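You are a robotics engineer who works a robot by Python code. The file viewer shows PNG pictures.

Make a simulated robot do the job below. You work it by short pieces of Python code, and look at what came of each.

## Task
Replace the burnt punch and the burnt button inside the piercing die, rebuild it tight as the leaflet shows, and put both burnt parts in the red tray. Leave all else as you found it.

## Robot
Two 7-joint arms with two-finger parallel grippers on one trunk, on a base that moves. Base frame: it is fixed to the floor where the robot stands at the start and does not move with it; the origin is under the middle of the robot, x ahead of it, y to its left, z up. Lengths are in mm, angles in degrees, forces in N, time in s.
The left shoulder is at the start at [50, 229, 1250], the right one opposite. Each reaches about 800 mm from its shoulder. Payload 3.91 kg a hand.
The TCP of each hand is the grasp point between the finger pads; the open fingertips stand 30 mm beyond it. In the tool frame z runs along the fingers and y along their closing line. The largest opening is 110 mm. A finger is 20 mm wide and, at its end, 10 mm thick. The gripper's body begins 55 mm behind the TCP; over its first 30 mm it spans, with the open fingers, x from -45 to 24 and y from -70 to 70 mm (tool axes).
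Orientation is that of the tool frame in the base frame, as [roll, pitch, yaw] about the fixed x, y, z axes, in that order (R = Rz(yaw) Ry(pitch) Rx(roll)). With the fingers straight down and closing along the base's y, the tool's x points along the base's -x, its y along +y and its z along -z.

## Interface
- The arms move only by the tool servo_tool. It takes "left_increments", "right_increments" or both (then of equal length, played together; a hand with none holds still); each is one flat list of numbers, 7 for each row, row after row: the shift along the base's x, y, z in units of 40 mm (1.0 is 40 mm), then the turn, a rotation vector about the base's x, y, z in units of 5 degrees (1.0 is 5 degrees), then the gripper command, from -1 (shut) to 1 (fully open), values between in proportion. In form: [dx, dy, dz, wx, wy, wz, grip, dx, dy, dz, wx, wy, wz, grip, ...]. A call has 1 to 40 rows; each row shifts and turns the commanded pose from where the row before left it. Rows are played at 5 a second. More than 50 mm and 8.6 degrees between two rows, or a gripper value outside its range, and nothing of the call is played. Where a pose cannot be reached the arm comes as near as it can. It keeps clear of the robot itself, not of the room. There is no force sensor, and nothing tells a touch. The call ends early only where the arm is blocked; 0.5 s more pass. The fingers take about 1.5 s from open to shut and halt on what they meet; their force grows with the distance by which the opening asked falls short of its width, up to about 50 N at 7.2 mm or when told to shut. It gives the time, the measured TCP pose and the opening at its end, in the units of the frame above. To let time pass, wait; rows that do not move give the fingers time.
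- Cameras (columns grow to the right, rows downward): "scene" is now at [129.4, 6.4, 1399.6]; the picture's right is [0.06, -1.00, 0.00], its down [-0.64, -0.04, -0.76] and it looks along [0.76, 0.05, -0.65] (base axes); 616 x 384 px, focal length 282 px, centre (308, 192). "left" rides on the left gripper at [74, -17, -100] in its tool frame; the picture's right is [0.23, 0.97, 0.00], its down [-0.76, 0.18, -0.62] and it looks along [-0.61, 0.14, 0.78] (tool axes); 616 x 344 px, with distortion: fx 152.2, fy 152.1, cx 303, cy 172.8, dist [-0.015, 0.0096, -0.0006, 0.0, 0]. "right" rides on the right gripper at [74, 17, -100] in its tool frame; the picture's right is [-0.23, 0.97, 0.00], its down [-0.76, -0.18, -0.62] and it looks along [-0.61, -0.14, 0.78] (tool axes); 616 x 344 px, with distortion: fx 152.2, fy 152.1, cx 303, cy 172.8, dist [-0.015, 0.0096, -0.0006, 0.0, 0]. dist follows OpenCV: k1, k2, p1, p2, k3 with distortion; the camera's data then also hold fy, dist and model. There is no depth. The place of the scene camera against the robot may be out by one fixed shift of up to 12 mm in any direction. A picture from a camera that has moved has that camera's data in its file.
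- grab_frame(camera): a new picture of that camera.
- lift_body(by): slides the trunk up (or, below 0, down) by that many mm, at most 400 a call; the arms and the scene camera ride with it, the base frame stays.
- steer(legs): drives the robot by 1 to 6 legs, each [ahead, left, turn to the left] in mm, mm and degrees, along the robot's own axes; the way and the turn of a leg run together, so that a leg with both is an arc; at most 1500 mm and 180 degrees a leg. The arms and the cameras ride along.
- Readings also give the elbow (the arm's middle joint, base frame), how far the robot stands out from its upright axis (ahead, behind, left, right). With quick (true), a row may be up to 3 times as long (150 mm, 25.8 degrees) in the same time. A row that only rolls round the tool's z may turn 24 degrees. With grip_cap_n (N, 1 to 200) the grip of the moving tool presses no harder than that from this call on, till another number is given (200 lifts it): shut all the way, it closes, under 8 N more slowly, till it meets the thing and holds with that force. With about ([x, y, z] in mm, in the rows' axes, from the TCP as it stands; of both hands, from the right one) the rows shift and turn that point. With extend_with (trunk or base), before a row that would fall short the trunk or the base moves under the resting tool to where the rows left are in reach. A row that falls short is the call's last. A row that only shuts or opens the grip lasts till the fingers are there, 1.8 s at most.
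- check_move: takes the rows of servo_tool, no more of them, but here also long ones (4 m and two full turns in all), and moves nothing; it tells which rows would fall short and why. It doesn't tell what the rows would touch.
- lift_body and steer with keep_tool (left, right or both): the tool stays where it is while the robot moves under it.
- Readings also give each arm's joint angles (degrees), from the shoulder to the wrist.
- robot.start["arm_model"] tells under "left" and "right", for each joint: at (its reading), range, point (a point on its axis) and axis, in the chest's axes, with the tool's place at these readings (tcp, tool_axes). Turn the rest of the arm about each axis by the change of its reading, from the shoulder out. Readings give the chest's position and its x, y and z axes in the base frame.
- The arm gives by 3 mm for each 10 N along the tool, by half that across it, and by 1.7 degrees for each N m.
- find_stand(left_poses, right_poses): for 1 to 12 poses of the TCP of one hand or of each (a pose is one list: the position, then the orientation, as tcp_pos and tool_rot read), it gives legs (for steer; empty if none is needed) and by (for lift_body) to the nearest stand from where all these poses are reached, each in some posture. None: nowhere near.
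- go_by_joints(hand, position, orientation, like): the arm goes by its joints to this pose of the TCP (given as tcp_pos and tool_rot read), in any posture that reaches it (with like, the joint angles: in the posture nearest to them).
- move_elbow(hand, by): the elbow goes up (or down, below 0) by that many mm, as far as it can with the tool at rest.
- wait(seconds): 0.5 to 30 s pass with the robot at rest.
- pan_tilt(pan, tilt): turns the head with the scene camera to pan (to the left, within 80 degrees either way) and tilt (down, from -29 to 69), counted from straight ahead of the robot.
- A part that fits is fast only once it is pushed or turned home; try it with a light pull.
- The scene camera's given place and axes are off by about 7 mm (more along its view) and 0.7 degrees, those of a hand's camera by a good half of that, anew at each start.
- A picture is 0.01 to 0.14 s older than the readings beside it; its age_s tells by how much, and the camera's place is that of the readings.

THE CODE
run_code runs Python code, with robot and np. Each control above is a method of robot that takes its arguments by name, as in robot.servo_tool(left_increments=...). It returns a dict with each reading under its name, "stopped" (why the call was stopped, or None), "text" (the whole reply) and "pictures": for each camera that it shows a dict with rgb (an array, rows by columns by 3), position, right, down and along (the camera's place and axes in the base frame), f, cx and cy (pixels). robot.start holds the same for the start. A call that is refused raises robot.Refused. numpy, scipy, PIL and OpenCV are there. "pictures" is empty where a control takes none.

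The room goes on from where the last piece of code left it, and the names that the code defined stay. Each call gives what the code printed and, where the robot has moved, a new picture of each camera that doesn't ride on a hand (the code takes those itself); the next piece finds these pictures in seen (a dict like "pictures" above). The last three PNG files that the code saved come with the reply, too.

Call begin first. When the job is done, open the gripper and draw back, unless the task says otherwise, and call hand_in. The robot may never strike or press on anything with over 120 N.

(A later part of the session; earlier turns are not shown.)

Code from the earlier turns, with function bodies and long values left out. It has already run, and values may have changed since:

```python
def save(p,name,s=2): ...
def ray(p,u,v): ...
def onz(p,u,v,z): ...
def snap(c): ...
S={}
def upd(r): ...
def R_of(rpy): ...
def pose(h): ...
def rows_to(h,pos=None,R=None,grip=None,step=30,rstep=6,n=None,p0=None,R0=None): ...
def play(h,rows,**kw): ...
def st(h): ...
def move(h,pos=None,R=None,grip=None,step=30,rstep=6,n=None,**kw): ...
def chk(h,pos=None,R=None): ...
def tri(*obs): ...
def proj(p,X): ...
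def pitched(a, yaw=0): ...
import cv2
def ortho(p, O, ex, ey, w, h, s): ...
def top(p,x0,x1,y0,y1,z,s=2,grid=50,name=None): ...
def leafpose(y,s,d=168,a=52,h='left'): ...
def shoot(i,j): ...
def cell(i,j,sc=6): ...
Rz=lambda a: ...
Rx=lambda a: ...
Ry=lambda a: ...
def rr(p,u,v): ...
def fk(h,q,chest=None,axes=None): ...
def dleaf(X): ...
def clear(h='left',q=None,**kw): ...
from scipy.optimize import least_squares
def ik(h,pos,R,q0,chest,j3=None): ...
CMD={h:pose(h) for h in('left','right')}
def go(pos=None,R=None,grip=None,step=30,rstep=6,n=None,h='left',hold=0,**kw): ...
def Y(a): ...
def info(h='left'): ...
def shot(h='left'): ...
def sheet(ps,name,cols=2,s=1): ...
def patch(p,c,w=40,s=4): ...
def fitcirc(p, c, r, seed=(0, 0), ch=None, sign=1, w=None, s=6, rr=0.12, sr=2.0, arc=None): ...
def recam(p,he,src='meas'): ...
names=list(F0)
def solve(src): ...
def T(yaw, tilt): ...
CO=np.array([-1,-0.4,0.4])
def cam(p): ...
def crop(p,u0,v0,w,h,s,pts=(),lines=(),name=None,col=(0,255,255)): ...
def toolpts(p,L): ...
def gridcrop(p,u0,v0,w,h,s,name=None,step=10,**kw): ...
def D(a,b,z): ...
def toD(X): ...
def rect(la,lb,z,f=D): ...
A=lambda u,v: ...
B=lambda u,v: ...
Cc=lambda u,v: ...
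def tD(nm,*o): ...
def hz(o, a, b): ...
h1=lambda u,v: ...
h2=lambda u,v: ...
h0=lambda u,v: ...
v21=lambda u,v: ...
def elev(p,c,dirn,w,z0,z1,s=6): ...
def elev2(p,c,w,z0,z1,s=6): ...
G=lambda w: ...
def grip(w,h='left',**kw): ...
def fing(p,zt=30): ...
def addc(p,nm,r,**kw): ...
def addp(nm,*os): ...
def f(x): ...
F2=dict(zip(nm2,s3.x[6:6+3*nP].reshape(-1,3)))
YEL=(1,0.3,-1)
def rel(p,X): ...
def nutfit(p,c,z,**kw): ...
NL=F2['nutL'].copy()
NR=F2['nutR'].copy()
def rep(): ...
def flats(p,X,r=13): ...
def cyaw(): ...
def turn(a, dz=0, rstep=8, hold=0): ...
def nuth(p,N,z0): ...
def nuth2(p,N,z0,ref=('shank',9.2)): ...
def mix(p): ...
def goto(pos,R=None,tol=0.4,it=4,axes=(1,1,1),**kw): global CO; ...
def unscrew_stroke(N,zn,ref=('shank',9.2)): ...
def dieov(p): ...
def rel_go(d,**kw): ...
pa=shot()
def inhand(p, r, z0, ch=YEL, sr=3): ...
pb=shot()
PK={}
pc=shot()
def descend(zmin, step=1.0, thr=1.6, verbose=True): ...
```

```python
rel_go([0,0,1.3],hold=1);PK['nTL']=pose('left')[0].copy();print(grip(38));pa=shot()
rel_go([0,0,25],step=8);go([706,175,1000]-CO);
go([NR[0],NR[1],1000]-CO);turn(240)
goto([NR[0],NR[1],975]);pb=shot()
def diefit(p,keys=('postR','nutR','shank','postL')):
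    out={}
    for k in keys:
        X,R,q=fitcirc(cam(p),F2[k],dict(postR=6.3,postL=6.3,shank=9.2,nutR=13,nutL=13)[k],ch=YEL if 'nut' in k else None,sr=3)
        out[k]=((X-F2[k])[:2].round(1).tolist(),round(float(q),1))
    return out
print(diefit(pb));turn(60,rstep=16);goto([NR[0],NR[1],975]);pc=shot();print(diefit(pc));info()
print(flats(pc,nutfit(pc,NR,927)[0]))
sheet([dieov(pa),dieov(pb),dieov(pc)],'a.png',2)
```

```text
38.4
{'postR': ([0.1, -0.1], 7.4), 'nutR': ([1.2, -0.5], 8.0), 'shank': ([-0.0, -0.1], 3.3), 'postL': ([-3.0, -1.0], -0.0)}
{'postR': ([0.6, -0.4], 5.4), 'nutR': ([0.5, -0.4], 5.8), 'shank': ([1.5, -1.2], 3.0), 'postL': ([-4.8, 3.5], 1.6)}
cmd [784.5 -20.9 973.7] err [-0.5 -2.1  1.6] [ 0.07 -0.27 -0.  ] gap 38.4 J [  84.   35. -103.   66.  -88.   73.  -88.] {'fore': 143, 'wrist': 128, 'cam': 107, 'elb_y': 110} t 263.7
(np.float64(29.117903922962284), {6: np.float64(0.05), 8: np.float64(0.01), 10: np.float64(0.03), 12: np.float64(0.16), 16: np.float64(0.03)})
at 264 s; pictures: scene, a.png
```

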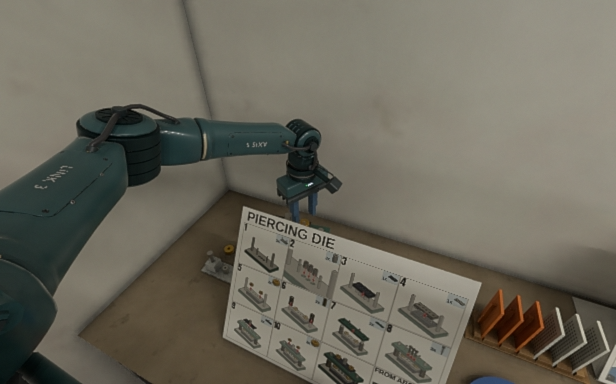

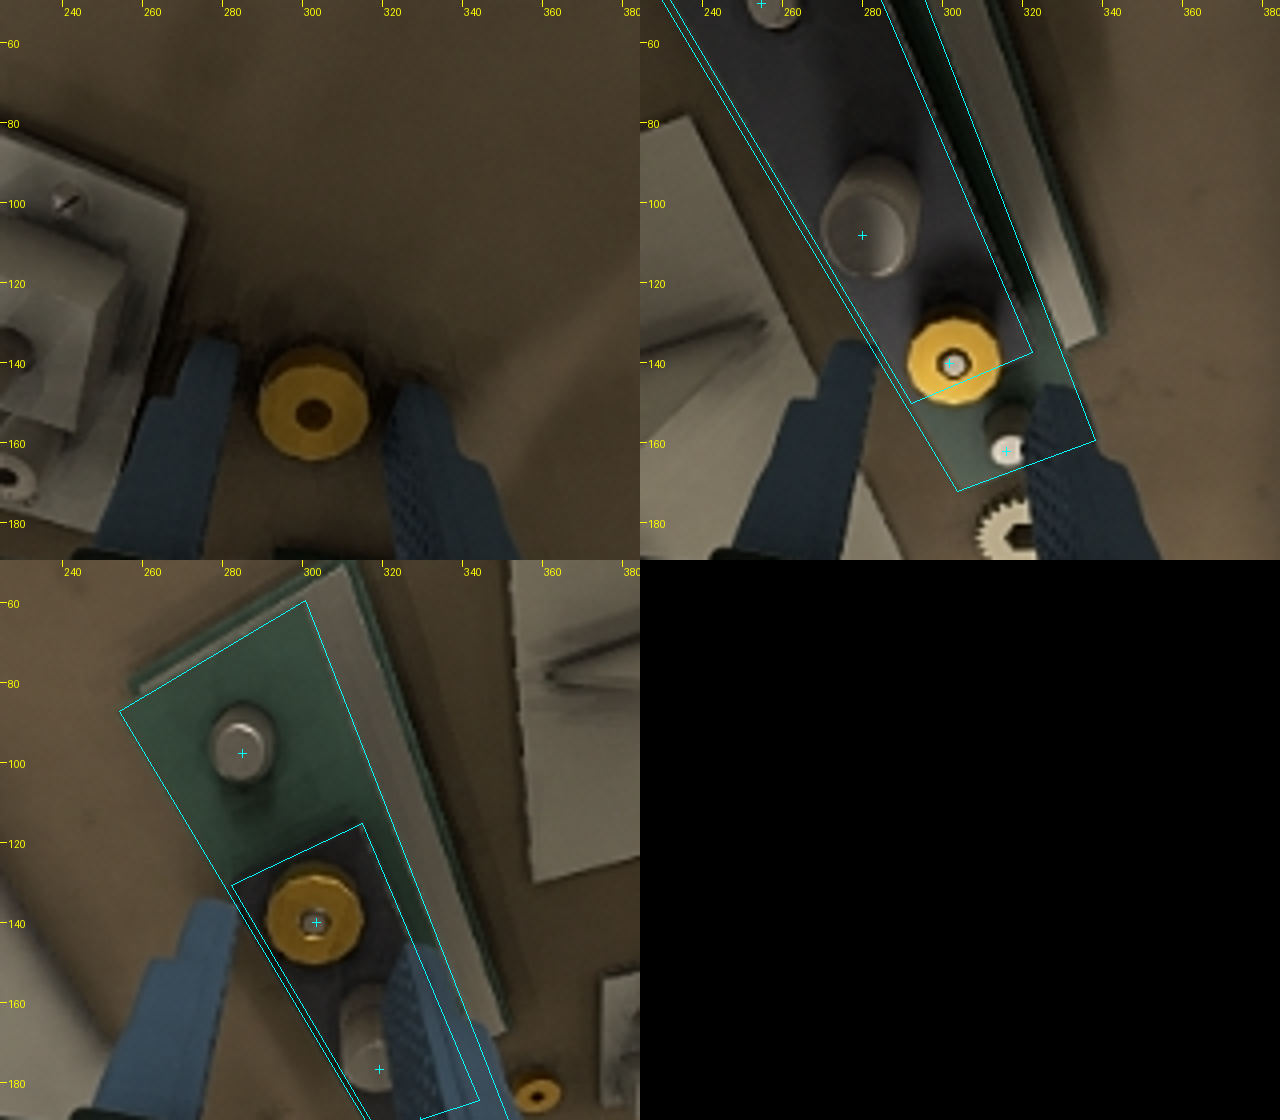

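```python
NRg=NR+[0.4,-0.3,0]
goto([NRg[0],NRg[1],960],step=10)
zn=927.0;ps=[]
for k in range(6):
    z_,p=unscrew_stroke(NR,zn,('postR',6.3));ps.append(p);zn=min(zn+1,932.4)
sheet([gridcrop(cam(p),265,115,80,70,5,pts=[NR],step=20) for p in ps],'a.png',3)
```

```text
[ 0.3  0.2 -0.5] 24.4 24.4 [ 0.4  0.7 -0.5] (928.5, 0.2, array([-0.7,  0.1,  0. ])) 1285.0 276.8
[ 0.4  0.2 -0.5] 23.0 22.7 [0.1 1.1 0.3] (928.6, 0.0, array([-0.3,  0.7,  0. ])) 1286.1 287.4
[ 0.2 -0.5 -0.1] 24.5 24.5 [-0.6  1.1 -1.4] (929.2, 0.0, array([-1.2, -0.9,  0. ])) 1286.2 298.1
[-0.   2.1 -1.5] 24.6 24.6 [ 1.  -0.5 -0.3] (931.4, 0.2, array([0.6, 1.1, 0. ])) 1279.6 309.6
[ 1.1 -1.9  1.8] 23.0 23.0 [0.7 0.3 0.4] (931.8, 0.1, array([0.1, 0.4, 0. ])) 1283.3 320.8
[ 0.8 -0.6 -0.7] 24.5 24.5 [1.5 0.2 1.6] (933.3, 0.2, array([-0.8,  0.2,  0. ])) 1284.1 331.7
at 332 s; pictures: scene, a.png
```

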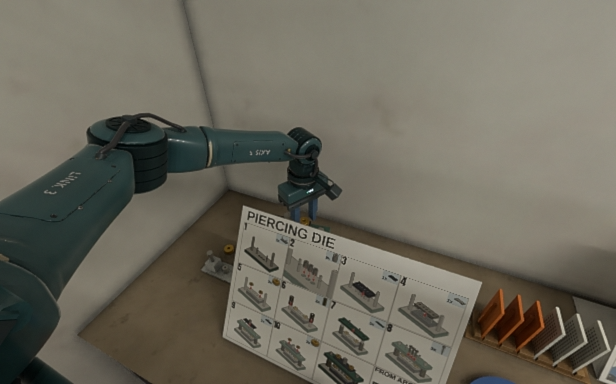

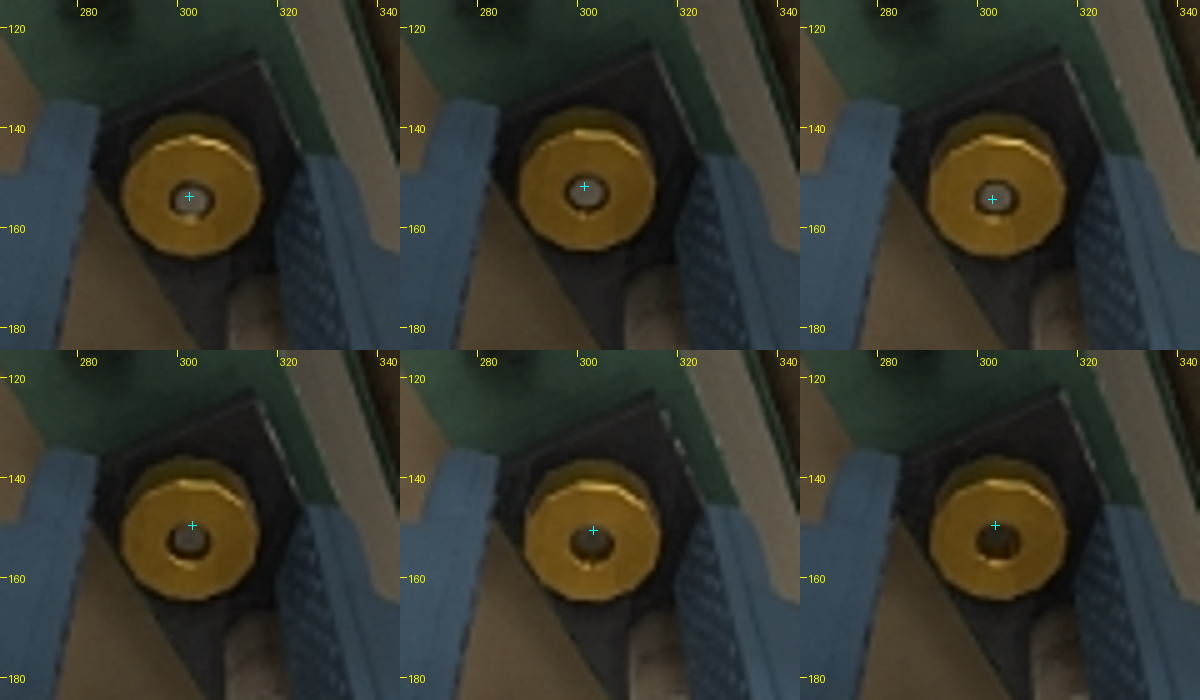

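```python
print(goto([NR[0],NR[1],932.6+20.5]));print(grip(0))
turn(279,dz=1,rstep=12,hold=1);info();pa=shot()
rel_go([0,0,6],step=2,hold=1);pb=shot();info()
sheet([dieov(pa),dieov(pb)],'a.png',2)
```

```text
[-0.3 -0.4 -0.4]
24.4
cmd [784.4 -21.1 946.8] err [ 0.3 -0.7  6.4] [-0.02  0.1   0.3 ] gap 24.4 J [  83.   34. -104.   64.  -87.   71.  130.] {'fore': 129, 'wrist': 129, 'cam': 100, 'elb_y': 105} t 338.5
cmd [784.4 -21.1 952.8] err [ 0.3 -2.1  8.6] [-0.02  0.1   0.2 ] gap 24.4 J [  83.   34. -104.   64.  -87.   71.  130.] {'fore': 133, 'wrist': 128, 'cam': 100, 'elb_y': 106} t 339.4
at 339 s; pictures: scene, a.png
```

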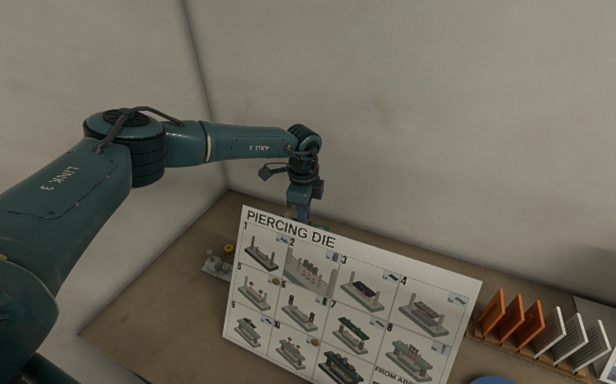

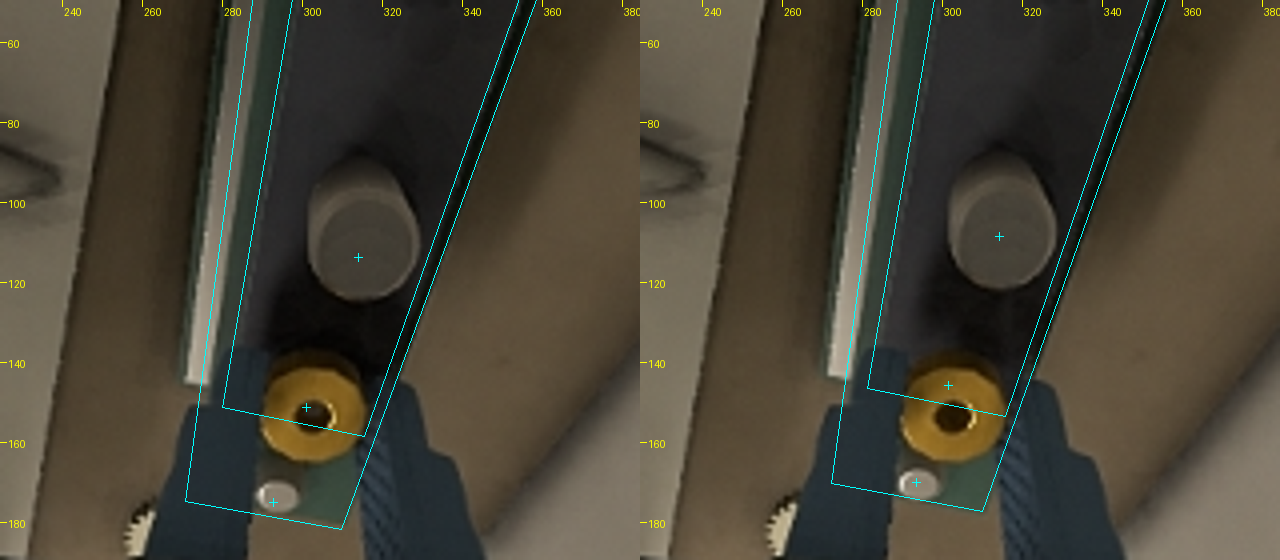

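```python
rel_go([0,0,14],step=3);rel_go([0,0,25],step=15)
def sync():
    global CO
    CMD['left']=(pose('left')[0],CMD['left'][1]);CO=np.zeros(3)
sync()
go([702,212,1000],Y(279));goto([702,212,843]);print(descend(832))
rel_go([0,0,1.3],hold=1);PK['nTR']=pose('left')[0].copy();print(grip(38));pa=shot()
rel_go([0,0,25],step=8);go([702,212,1000]);sync()
go(D(0,0,1000));sync()
def tr(tag): print(tag,(pose('left')[0]-CMD['left'][0]).round(1),S['chest position'],S['left_joint angles'][:4],S['t'])
tr('arrive')
for i in range(3): upd(robot.wait(seconds=0.5));tr('wait')
for i in range(3): rel_go([0,0,0]);tr('zero')
for d in ([0,0,2],[0,0,2],[0,0,-2],[0,0,-2],[0,2,0],[0,-2,0],[2,0,0],[-2,0,0]):
    rel_go(d);tr(d);upd(robot.wait(seconds=0.5));tr('   wait')
```

```text
[(840.3, 840.9), (839.3, 839.6), (838.3, 839.6), (837.3, 839.6)]
(np.float64(839.6), np.float64(2.300000000000068))
38.6
arrive [0. 0. 0.] [214.3, -280.9, 1285.7] [86.4, 40.8, -102.2, 68.9] 356.3
wait [-0.1 -0.4 -0.1] [214.3, -280.8, 1285.7] [86.3, 40.9, -102.2, 69.0] 356.8
wait [-0.2 -0.3 -0.2] [214.4, -280.9, 1285.7] [86.3, 40.9, -102.2, 69.0] 357.3
wait [-0.1 -0.2 -0.1] [214.4, -280.9, 1285.7] [86.3, 40.9, -102.2, 69.0] 357.8
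zero [-0.1 -0.3 -0.1] [214.4, -280.9, 1285.7] [86.3, 40.9, -102.2, 69.0] 358.0
zero [-0.1 -0.3 -0.1] [214.4, -280.9, 1285.7] [86.3, 40.9, -102.2, 69.0] 358.3
zero [-0.1 -0.3 -0.1] [214.4, -280.9, 1285.7] [86.3, 40.9, -102.2, 69.0] 358.6
[0, 0, 2] [ 0.2 -0.4  0.8] [214.4, -280.9, 1285.7] [86.5, 40.9, -102.1, 69.1] 359.2
   wait [ 0.2 -0.3  0.9] [214.4, -280.9, 1285.7] [86.5, 40.9, -102.1, 69.1] 359.7
[0, 0, 2] [ 0.6  0.5 -1.3] [214.3, -280.9, 1285.7] [86.7, 41.0, -102.1, 69.2] 360.1
   wait [ 0.7  0.5 -1.3] [214.4, -280.9, 1285.7] [86.7, 41.0, -102.1, 69.2] 360.6
[0, 0, -2] [ 0.  -0.8 -0.8] [214.4, -280.9, 1285.7] [86.5, 40.9, -102.1, 69.1] 361.1
   wait [ 0.  -0.9 -0.8] [214.4, -280.9, 1285.7] [86.5, 40.9, -102.1, 69.1] 361.6
[0, 0, -2] [-0.4  0.3 -0.4] [214.4, -280.9, 1285.7] [86.3, 40.9, -102.1, 69.0] 362.2
   wait [-0.4  0.2 -0.5] [214.4, -280.9, 1285.7] [86.3, 40.9, -102.1, 69.0] 362.7
[0, 2, 0] [-1.  -0.6 -0.4] [214.4, -280.9, 1285.7] [86.2, 40.9, -102.1, 68.6] 363.4
   wait [-1.  -0.5 -0.2] [214.4, -280.9, 1285.7] [86.2, 40.9, -102.1, 68.6] 363.9
[0, -2, 0] [ 1.1  0.  -1. ] [214.4, -280.8, 1285.7] [86.2, 40.7, -102.1, 68.8] 364.6
   wait [ 1.1 -0.1 -1.1] [214.4, -280.9, 1285.7] [86.2, 40.7, -102.1, 68.8] 365.1
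[2, 0, 0] [ 0.6 -0.1 -2.3] [214.5, -280.9, 1285.7] [86.1, 40.3, -102.0, 68.0] 365.5
   wait [ 0.4  0.  -2.2] [214.4, -280.9, 1285.7] [86.2, 40.4, -102.0, 68.1] 366.0
[-2, 0, 0] [ 1.1 -0.3 -1.7] [214.3, -280.9, 1285.7] [86.2, 40.9, -102.0, 68.8] 366.6
   wait [ 1.1 -0.4 -1.6] [214.4, -280.9, 1285.7] [86.2, 40.9, -102.0, 68.8] 367.1
at 367 s; pictures: scene
```

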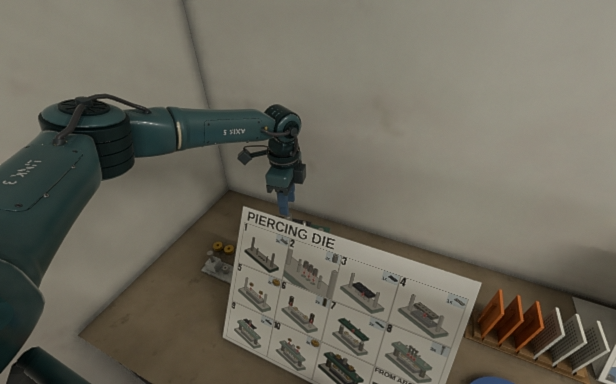

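```python
go(D(0,0,985));sync()
ref=shot()
g0=cv2.cvtColor(ref['rgb'],cv2.COLOR_RGB2GRAY)
# 3D points with known heights
PTS=[D(85,0,912.5),D(42,0,927),D(0,0,943.7),D(105,27,897),D(105,-27,897),D(56,20,912.5),D(56,-20,912.5),D(105.5,41,821),D(105.5,-41,821),F2['foot'],F2['hc'],F2['sb'],np.array([706,175,815])]
def trk(p,ref=ref,PTS=PTS):
    c0=cam(ref);uv=proj(c0,PTS).astype(np.float32)
    ok=(uv[:,0]>8)&(uv[:,0]<608)&(uv[:,1]>8)&(uv[:,1]<175)
    X=np.array(PTS)[ok];uv=uv[ok]
    up=lambda q:cv2.resize(cv2.cvtColor(q['rgb'],cv2.COLOR_RGB2GRAY),None,fx=2,fy=2,interpolation=cv2.INTER_CUBIC)
    u1,s_,_=cv2.calcOpticalFlowPyrLK(up(ref),up(p),(uv*2+.5).reshape(-1,1,2),None,winSize=(25,25),maxLevel=2)
    u1=(u1.reshape(-1,2)-.5)/2
    def f(d):
        c=dict(c0);c['position']=c0['position']+d;return (proj(c,X)-u1).ravel()
    s=least_squares(f,np.zeros(3),loss='soft_l1',f_scale=.2);return s.x,np.median(np.abs(s.fun))
c0=CMD['left'][0].copy();m0=pose('left')[0]
for d in ([0,0,2],[0,0,2],[0,0,-2],[0,0,-2],[0,2,0],[0,-2,0],[2,0,0],[-2,0,0],[0,0,20],[0,0,-20],[0,1,0],[0,1,0],[1,0,0],[1,0,0],[-2,-2,0],[0,0,-1],[0,0,-1],[0,0,-1],[0,0,3]):
    rel_go(d,hold=1);p=shot();t_,e=trk(p)
    print('cmd',(CMD['left'][0]-c0).round(1),'meas',(pose('left')[0]-m0).round(1),'cam',t_.round(1),round(e,2),S['chest position'][2])
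```

```text
cmd [0. 0. 2.] meas [ 0.6 -0.3  2.1] cam [-0.1 -0.   3.3] 0.25 1285.7
cmd [0. 0. 4.] meas [ 1.4 -0.9  5.1] cam [-0.2 -0.2  4.7] 0.2 1285.7
cmd [0. 0. 2.] meas [ 0.8 -0.8  1.6] cam [-0.3  0.   4.5] 0.37 1285.7
cmd [0. 0. 0.] meas [ 1.7 -1.6  0.8] cam [ 0.2 -0.6  2.5] 0.36 1285.7
cmd [0. 2. 0.] meas [1.4 1.7 0. ] cam [0.2 1.9 1.6] 0.19 1285.7
cmd [0. 0. 0.] meas [1.6 0.4 0.5] cam [ 0.6 -0.1  0.9] 0.1 1285.7
cmd [2. 0. 0.] meas [ 2.9 -0.8  0.8] cam [ 1.8 -0.4  2.2] 0.45 1285.7
cmd [0. 0. 0.] meas [2.9 0.  0.3] cam [ 0.7 -0.3  1.9] 0.25 1285.7
cmd [ 0.  0. 20.] meas [ 0.9 -0.5 23.5] cam [ 0.2 -0.7 21.5] 0.22 1285.7
cmd [0. 0. 0.] meas [-0.3 -0.8  2.1] cam [ 0.2 -0.   2.5] 0.45 1285.7
cmd [0. 1. 0.] meas [1.1 1.  1.6] cam [-0.1  0.4  2.5] 0.26 1285.7
cmd [0. 2. 0.] meas [0.4 2.1 1.8] cam [0.4 1.5 2.1] 0.15 1285.7
cmd [1. 2. 0.] meas [2.5 1.3 2. ] cam [1.2 2.2 2.9] 0.32 1285.7
cmd [2. 2. 0.] meas [3.8 1.8 1.6] cam [1.9 2.  1.7] 0.27 1285.7
cmd [0. 0. 0.] meas [ 0.8 -1.4  1. ] cam [ 0.3 -0.3  2.4] 0.4 1285.7
cmd [ 0.  0. -1.] meas [ 0.3 -0.5  0. ] cam [ 0.2 -0.2  1.1] 0.3 1285.7
cmd [ 0.  0. -2.] meas [ 0.8 -0.3 -1.5] cam [ 0.4 -0.5 -1.3] 0.17 1285.7
cmd [ 0.  0. -3.] meas [ 1.1 -1.1 -1.2] cam [ 0.2 -0.3 -0.9] 0.19 1285.7
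cmd [0. 0. 0.] meas [ 1.  -1.4  1.5] cam [ 0.3 -0.4  0.6] 0.26 1285.7
at 379 s; pictures: scene
```

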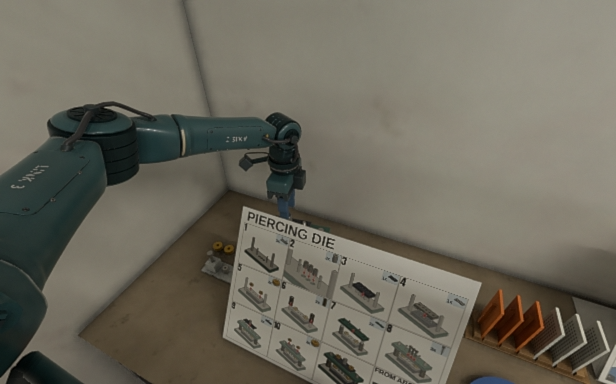

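```python
CO=np.array([0.9,-0.6,1.3])
def filt(k=0.35):
    global CO
    CO=CO+k*((pose('left')[0]-CMD['left'][0])-CO)
def est(): return CMD['left'][0]+CO
def to(pos,R=None,free=True,hold=1,**kw):
    go(np.array(pos,float)-CO,R,hold=hold,**kw)
    if free: filt()
def by(d,free=True,hold=1,**kw):
    rel_go(d,hold=hold,**kw)
    if free: filt()
def shot(h='left'):
    p=snap(h);p['cmd']=CMD[h];p['meas']=pose(h);p['gap']=S[h+'_finger_gap'];p['est']=(est(),CMD[h][1]);return p
_mix=mix
def mix(p): return p['est'] if 'est' in p else _mix(p)
def info(h='left'):
    pm,Rm=pose(h)
    print('est',est().round(1),'meas-est',(pm-est()).round(1),(Rm*CMD[h][1].inv()).as_rotvec(degrees=True).round(1),'gap',S[h+'_finger_gap'],'J',np.round(S[h+'_joint angles']),clear(h),'chz',S['chest position'][2],'t',S['t'])
to(D(0,0,975));to(D(0,0,975));pa=shot();print(diefit(pa,('shank','postL')));info()
sheet([dieov(pa)],'a.png',1)
```

```text
{'shank': ([-0.6, -0.5], 6.6), 'postL': ([0.1, 0.0], 6.1)}
est [776.6  18.6 975. ] meas-est [0.1 0.  0. ] [-0.1  0.1  0.2] gap 38.6 J [  83.   40. -102.   66.  -88.   73.  126.] {'fore': 140, 'wrist': 123, 'cam': 103, 'elb_y': 130} chz 1285.7 t 379.8
at 380 s; pictures: scene, a.png
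```

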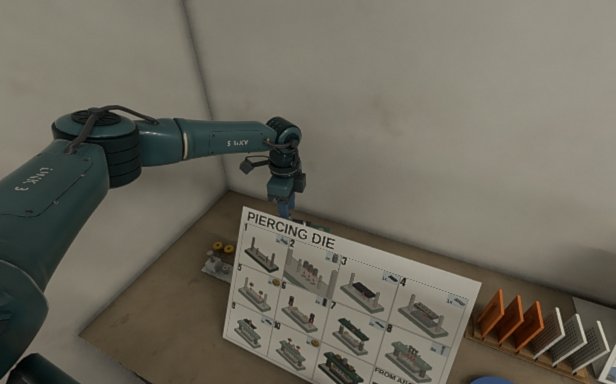

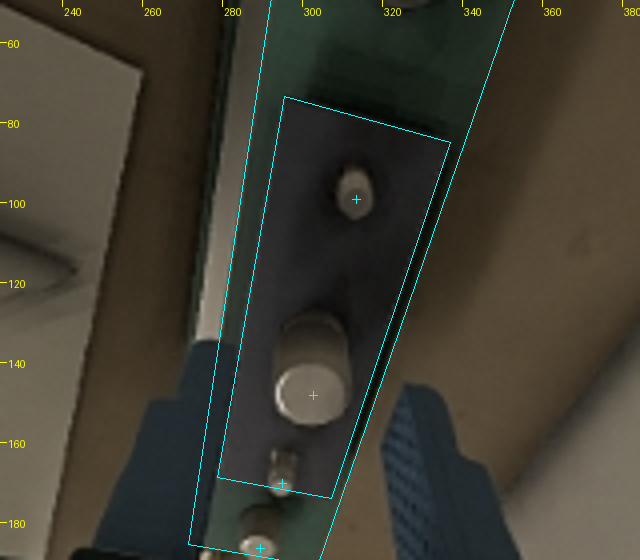

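```python
TEACH={}
to(D(-0.3,-0.3,948),step=10);print(grip(0));info()
TEACH['cap0']=shot()
by([0,0,10],step=2,free=False);info();TEACH['cap10']=shot()
by([0,0,18],step=3);info();TEACH['cap28']=shot()
sheet([dieov(TEACH[k]) for k in('cap0','cap10','cap28')],'a.png',2)
```

```text
19.0
est [776.6  18.3 948.2] meas-est [ 0.6 -0.   0.5] [0.1 0.1 0. ] gap 19.0 J [  80.   39. -102.   64.  -89.   70.  126.] {'fore': 118, 'wrist': 122, 'cam': 101, 'elb_y': 126} chz 1285.7 t 381.6
est [776.6  18.3 958.2] meas-est [-1.7 -0.5  0.1] [0.1 0.1 0. ] gap 18.9 J [  81.   39. -102.   65.  -89.   72.  126.] {'fore': 128, 'wrist': 122, 'cam': 101, 'elb_y': 128} chz 1285.7 t 383.3
est [776.8  18.5 975.9] meas-est [ 0.2  0.3 -0.4] [-0.1  0.1  0.2] gap 18.9 J [  83.   40. -101.   67.  -89.   74.  126.] {'fore': 141, 'wrist': 122, 'cam': 103, 'elb_y': 132} chz 1285.7 t 385.2
at 385 s; pictures: scene, a.png
```

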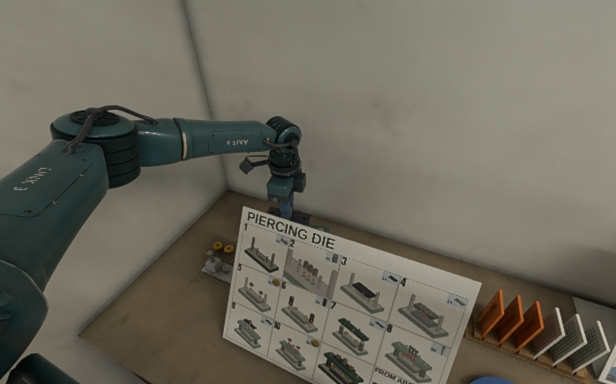

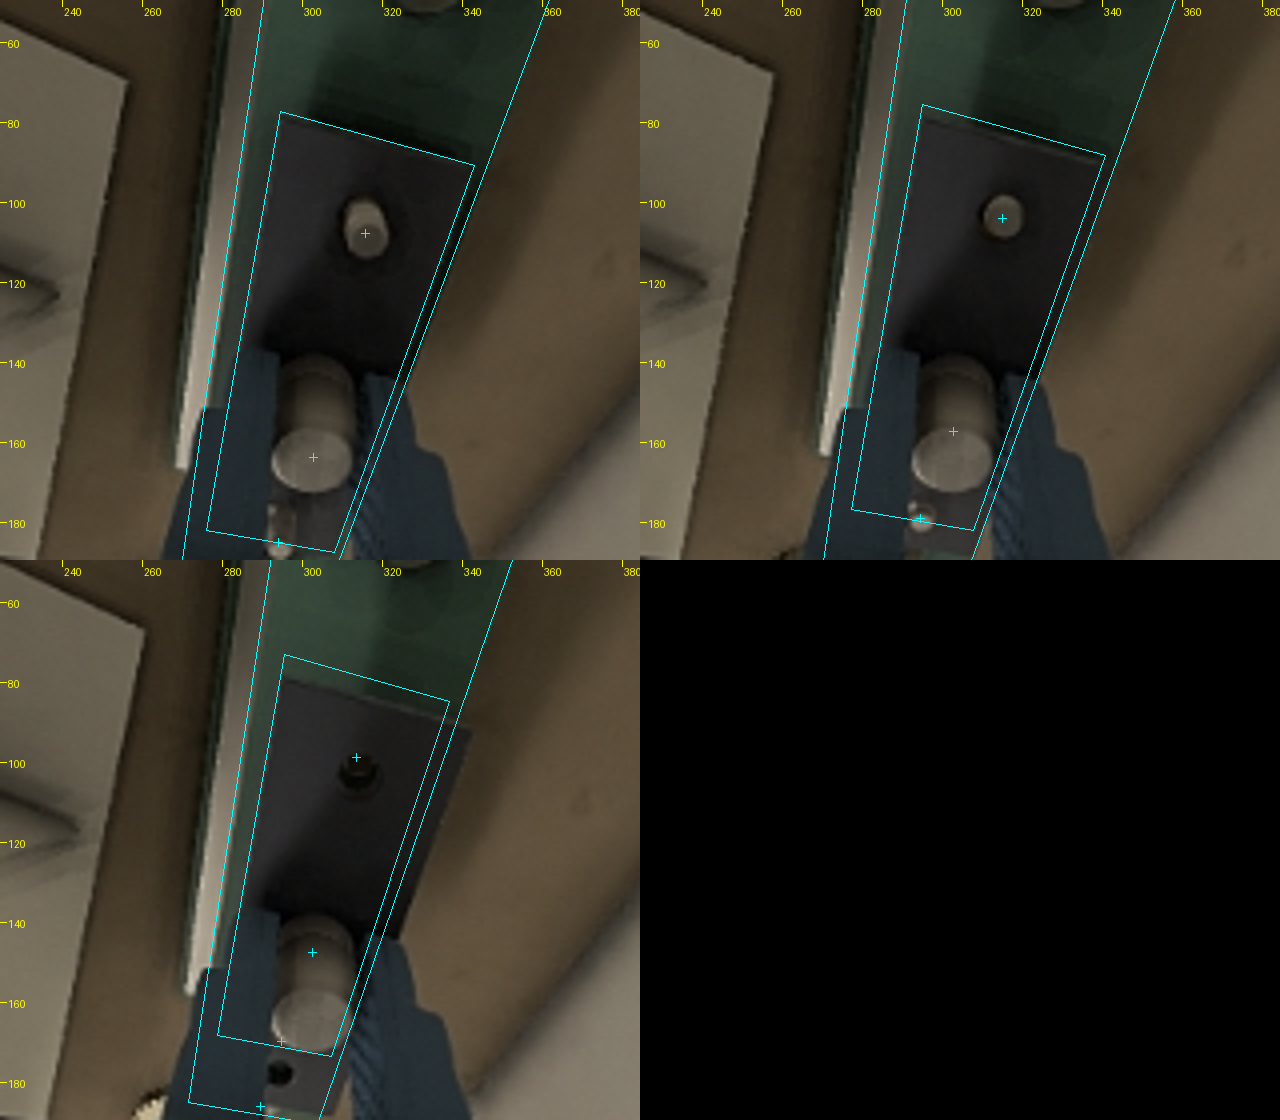

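```python
def descend(zmin,step=1.5,thr=3.2,verbose=True):
    tr=[];hit=0
    while True:
        rel_go([0,0,-step],hold=1)
        zm=pose('left')[0][2];zc=est()[2];tr.append((round(float(zc),1),round(float(zm),1)))
        if zm-zc>thr or zc<=zmin:break
    if verbose:print(tr)
    return round(zm,1),round(zm-zc,1)
to(D(0,0,1000));to([730,185,1000]);to([560,200,980]);to([445,215,900]);to([445,215,855]);to([445,215,850]);info()
print(descend(838))
```

```text
est [444.9 214.8 849.8] meas-est [-0.1 -0.4 -0.5] [0.1 0.  0.3] gap 18.9 J [  64.   93. -116.  105. -106.   40.  119.] {'fore': 239, 'wrist': 202, 'cam': 279, 'elb_y': 260} chz 1281.3 t 393.5
[(848.3, 850.0), (846.8, 847.7), (845.3, 845.6), (843.8, 844.1), (842.3, 842.1), (840.8, 842.1), (839.3, 842.0), (837.8, 842.0)]
(np.float64(842.0), np.float64(4.2))
at 398 s; pictures: scene
```

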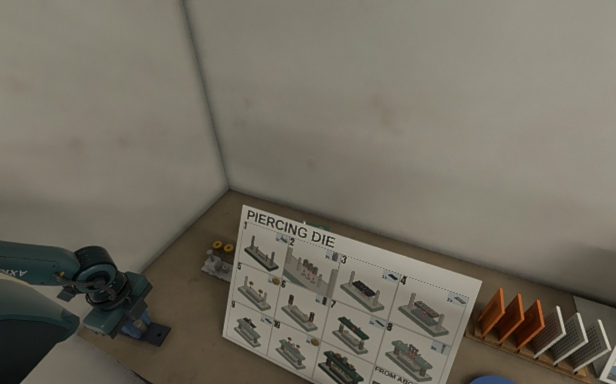

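```python
by([0,0,3.5],free=False);PK['cap']=est().copy();print(grip(38));TEACH['capP']=shot()
by([0,0,50],step=10);to([445,100,930]);info()
print(chk('left',[440,-150,900],Y(279)))
to([440,-150,900]);info();t1=shot()
to([440,-197,880],Y(279));info();t2=shot()
sheet([t1,t2],'a.png',1,2)
```

```text
38.1
est [445.2 100.4 930.1] meas-est [0.3 0.8 0.3] [0.1 0.  0.2] gap 38.1 J [  65.   96. -106.  132. -118.   59.  142.] {'fore': 219, 'wrist': 165, 'cam': 227, 'elb_y': 260} chz 1281.3 t 401.9
every row is in reach
est [ 440.  -150.4  900.2] meas-est [ 0.  -0.7  0.5] [0.1 0.  0.2] gap 38.1 J [  17.   39.  -63.  133. -147.  103.  173.] {'fore': 203, 'wrist': 146, 'cam': 181, 'elb_y': 130} chz 1282.2 t 404.4
est [ 439.9 -196.9  879.7] meas-est [-0.2  0.2 -0.5] [0.1 0.1 0.2] gap 38.1 J [  16.   29.  -66.  126. -153.  104.  173.] {'fore': 192, 'wrist': 135, 'cam': 170, 'elb_y': 83} chz 1282.1 t 405.4
at 405 s; pictures: scene, a.png
```

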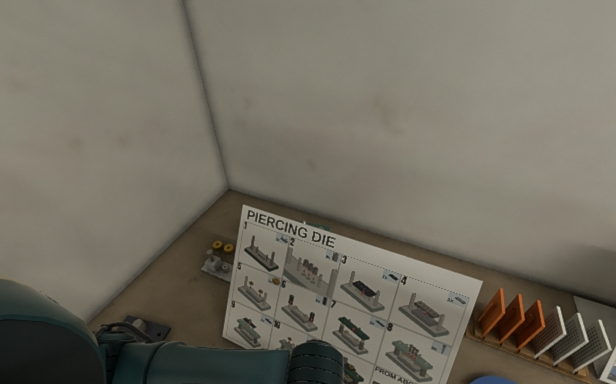

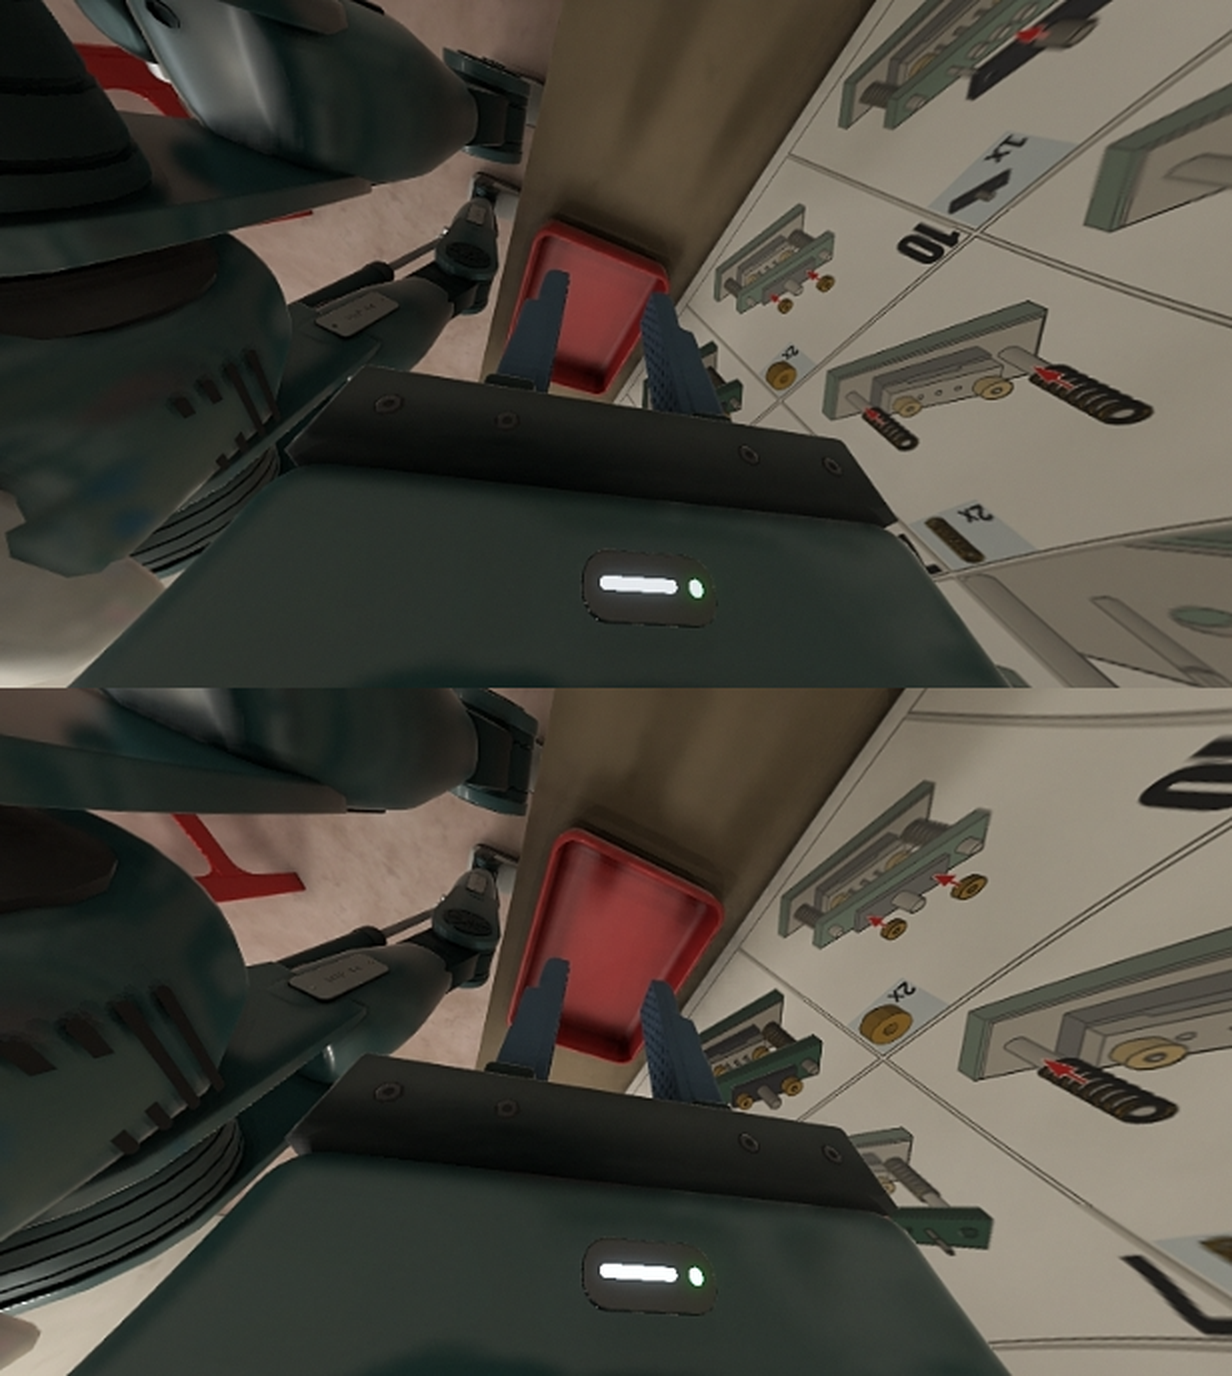

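```python
turn(180);to([430,-197,880]);t3=shot();turn(90);to([440,-197,880]);t4=shot();info()
ims=[top(cam(p),380,500,-280,-110,z,3,grid=20) for z in (826,) for p in (t1,t2,t3,t4)]
sheet(ims,'a.png',2)
sheet([t3,t4],'b.png',2)
```

```text
est [ 439.9 -196.9  880.2] meas-est [-0.2  0.3  0.5] [ 0.1 -0.2 -0. ] gap 38.1 J [  58.   31. -109.  126. -133.   81.   14.] {'fore': 178, 'wrist': 135, 'cam': 131, 'elb_y': 92} chz 1282.0 t 412.8
at 413 s; pictures: scene, a.png, b.png
```

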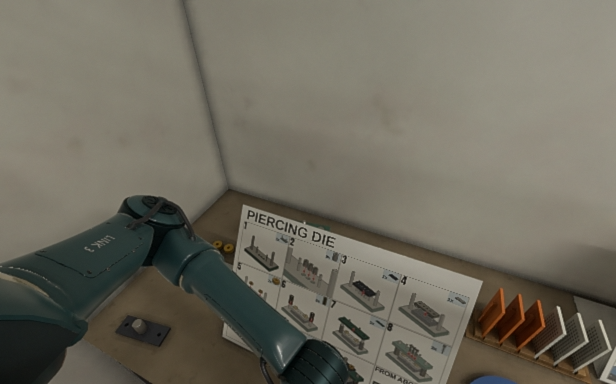

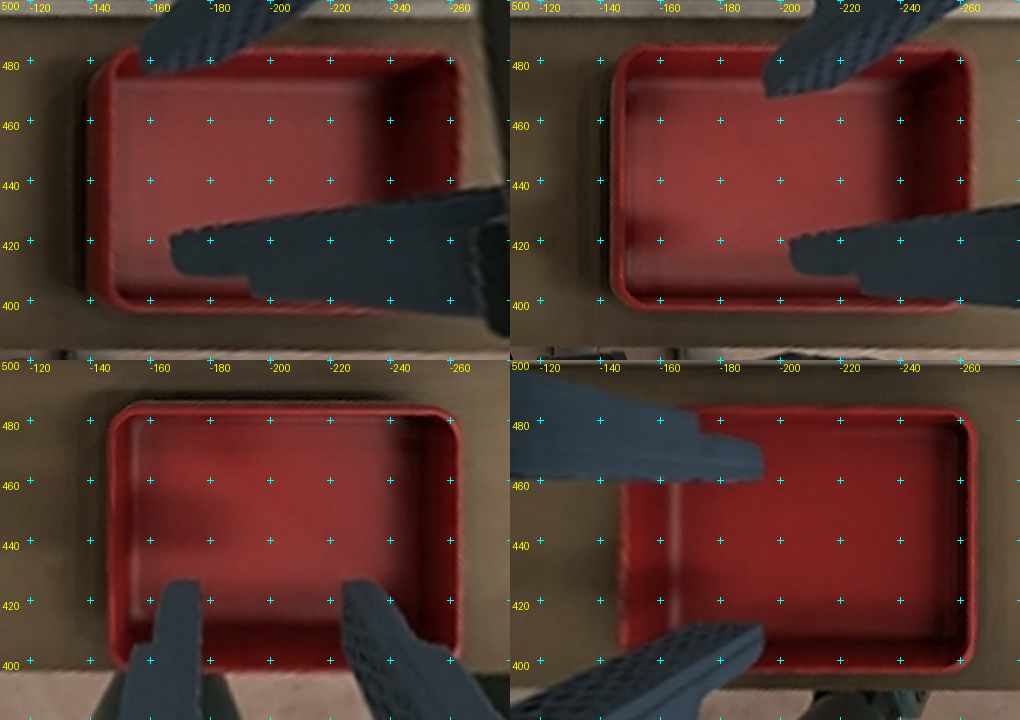

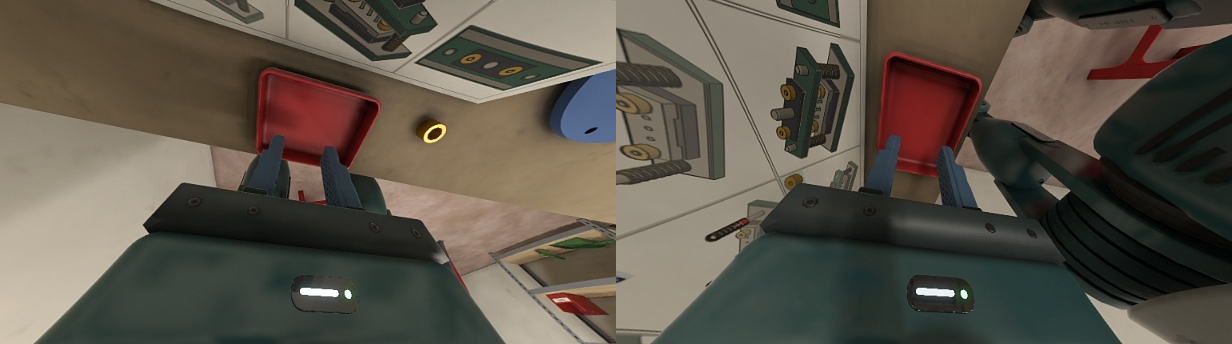

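```python
to([450,-80,930]);to([470,100,940]);to([560,185,970],Y(99));info();to([740,185,990]);info()
to(D(0,0,990));to(D(0,0,965));info();pa=shot()
sheet([gridcrop(cam(pa),225,50,160,140,7,pts=[D(a,0,905) for a in(-18,0,18)],step=20)],'a.png',1)
```

```text
est [559.6 185.4 970.1] meas-est [-0.7  0.7  0.3] [-0.1  0.1  0.1] gap 38.1 J [ 76.  89. -98. 106. -97.  68. -62.] {'fore': 197, 'wrist': 158, 'cam': 93, 'elb_y': 259} chz 1281.9 t 417.7
est [739.8 184.9 989.8] meas-est [-0.4 -0.1 -0.3] [-0.1  0.1  0.1] gap 38.1 J [ 82.  56. -98.  63. -87.  75. -75.] {'fore': 195, 'wrist': 159, 'cam': 134, 'elb_y': 196} chz 1285.8 t 419.9
est [777.2  18.3 964.9] meas-est [ 1.2 -0.6 -0.3] [-0.1 -0.   0. ] gap 38.1 J [ 80.  40. -97.  66. -92.  74. -54.] {'fore': 130, 'wrist': 121, 'cam': 150, 'elb_y': 131} chz 1285.8 t 423.0
at 423 s; pictures: scene, a.png
```

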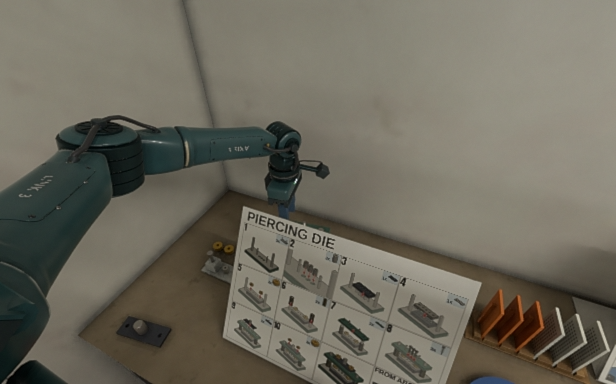

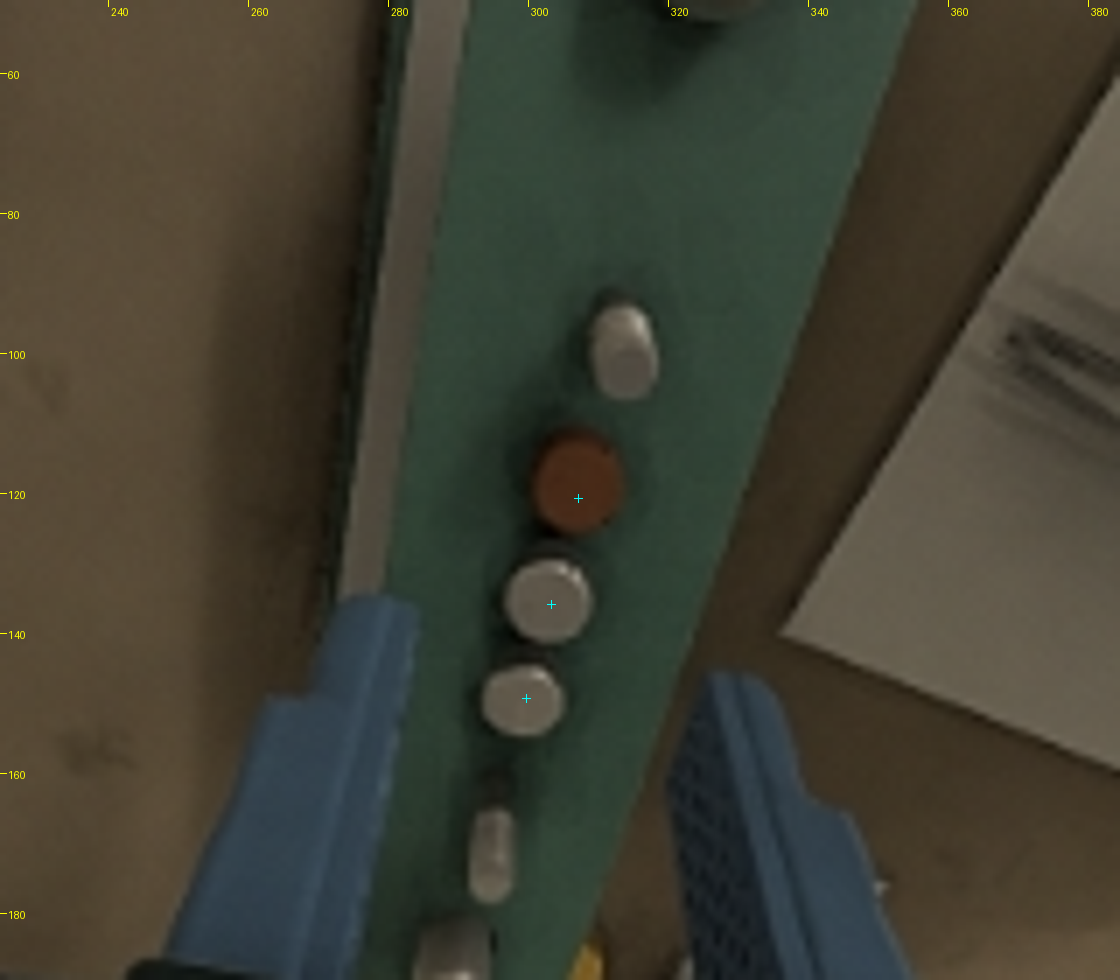

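```python
for a,ch_ in ((-19.5,(1,-1,0)),(0,None),(19.5,None)):
    X,R,q=fitcirc(cam(pa),D(a,0,905),6.8,ch=ch_);print(toD(X),round(R,1),round(q,1))
print(diefit(pa,('postR',)))
print(grip(70))
to(D(0,0,930),step=15);pb=shot();print(diefit(pb,('postR',)))
for a,ch_ in ((-19.5,(1,-1,0)),(0,None),(19.5,None)):
    X,R,q=fitcirc(cam(pb),D(a,0,905),6.8,ch=ch_);print(toD(X),round(R,1),round(q,1))
def big(p,**kw): return gridcrop(cam(p),200,0,220,200,3,step=20,**kw)
sheet([big(pb,lines=[rect(105,27,897)]+fing(pb),pts=[D(a,0,905) for a in(-19.5,0,19.5)]+[D(-85,0,913)])],'a.png',1,1.5);info()
```

```text
[-2.01e+01  7.00e-01  9.05e+02] 7.3 3.4
[-4.00e-01  5.00e-01  9.05e+02] 7.0 6.3
[1.87e+01 6.00e-01 9.05e+02] 7.0 6.1
{'postR': ([0.4, -0.2], 7.4)}
69.9
{'postR': ([0.6, -0.7], 7.3)}
[-2.03e+01  6.00e-01  9.05e+02] 7.0 3.4
[-1.10e+00  5.00e-01  9.05e+02] 6.9 6.4
[1.80e+01 4.00e-01 9.05e+02] 7.0 6.2
est [776.2  19.  930.4] meas-est [-0.6  0.6  0.6] [-0.1  0.1  0.1] gap 69.9 J [ 76.  38. -98.  62. -92.  70. -55.] {'fore': 102, 'wrist': 120, 'cam': 151, 'elb_y': 123} chz 1285.8 t 424.7
at 425 s; pictures: scene, a.png
```

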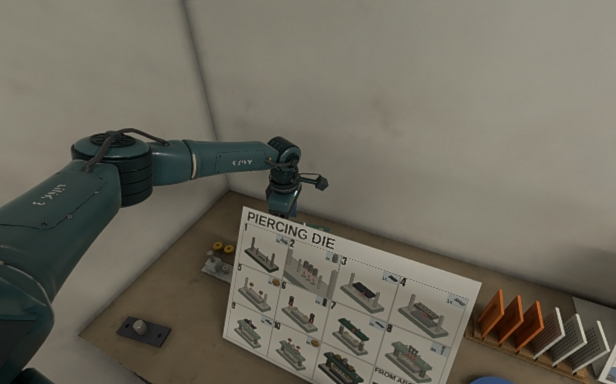

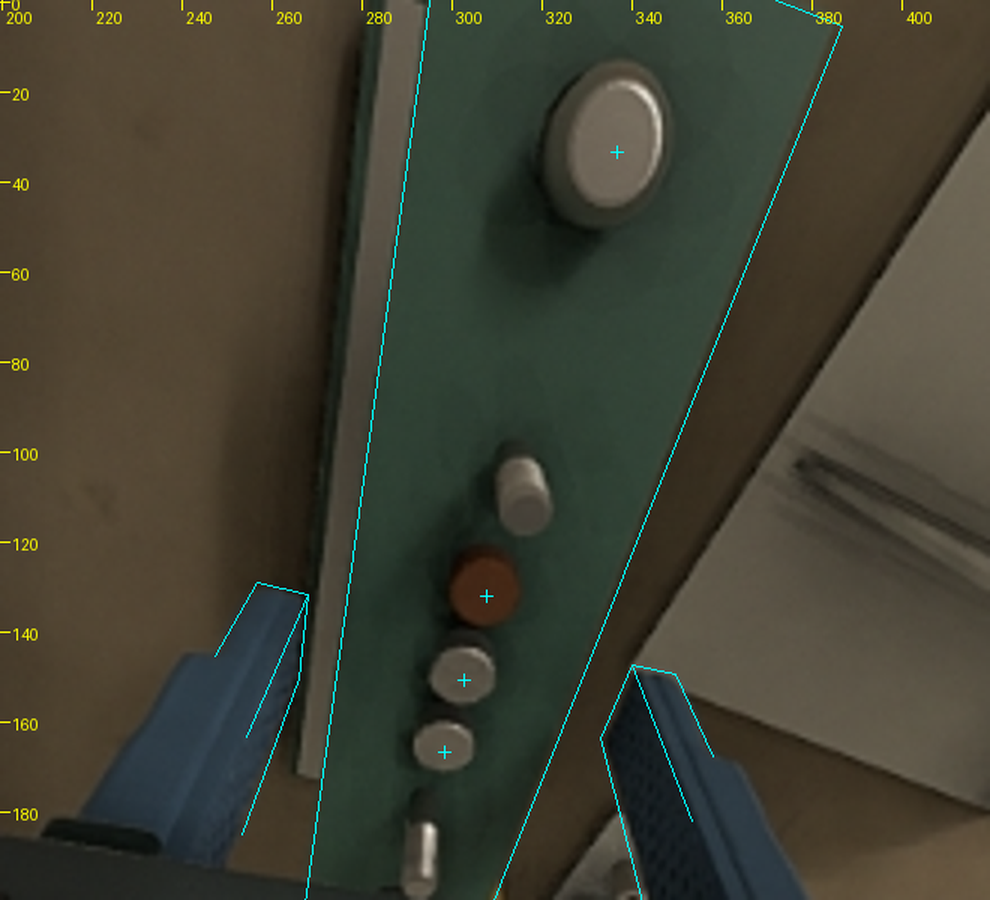

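```python
to(D(-0.7,0.5,912.5),step=6);info();TEACH['g_open']=shot()
print(grip(0));TEACH['g0']=shot();info()
by([0,0,12],step=1.5,free=False);info();TEACH['g12']=shot()
def gov(p): return big(p,lines=[rect(105,27,897),rect(105.5,41,821)],pts=[D(-85,0,913)])
sheet([gov(TEACH[k]) for k in('g0','g12')],'a.png',2)
```

```text
est [777.2  18.3 912.4] meas-est [-0.1  0.7 -0.2] [-0.1 -0.   0. ] gap 69.9 J [ 74.  36. -98.  60. -92.  69. -56.] {'fore': 88, 'wrist': 122, 'cam': 157, 'elb_y': 116} chz 1285.8 t 425.6
54.1
est [777.2  18.3 912.4] meas-est [-0.5  0.5 -0.2] [-0.1 -0.   0. ] gap 54.1 J [ 74.  36. -98.  60. -92.  69. -56.] {'fore': 88, 'wrist': 121, 'cam': 157, 'elb_y': 116} chz 1285.8 t 426.7
est [777.2  18.3 924.4] meas-est [ 0.7  0.3 -1.8] [-0. -0. -0.] gap 54.1 J [ 75.  37. -98.  61. -92.  70. -56.] {'fore': 97, 'wrist': 121, 'cam': 153, 'elb_y': 121} chz 1286.7 t 429.0
at 429 s; pictures: scene, a.png
```

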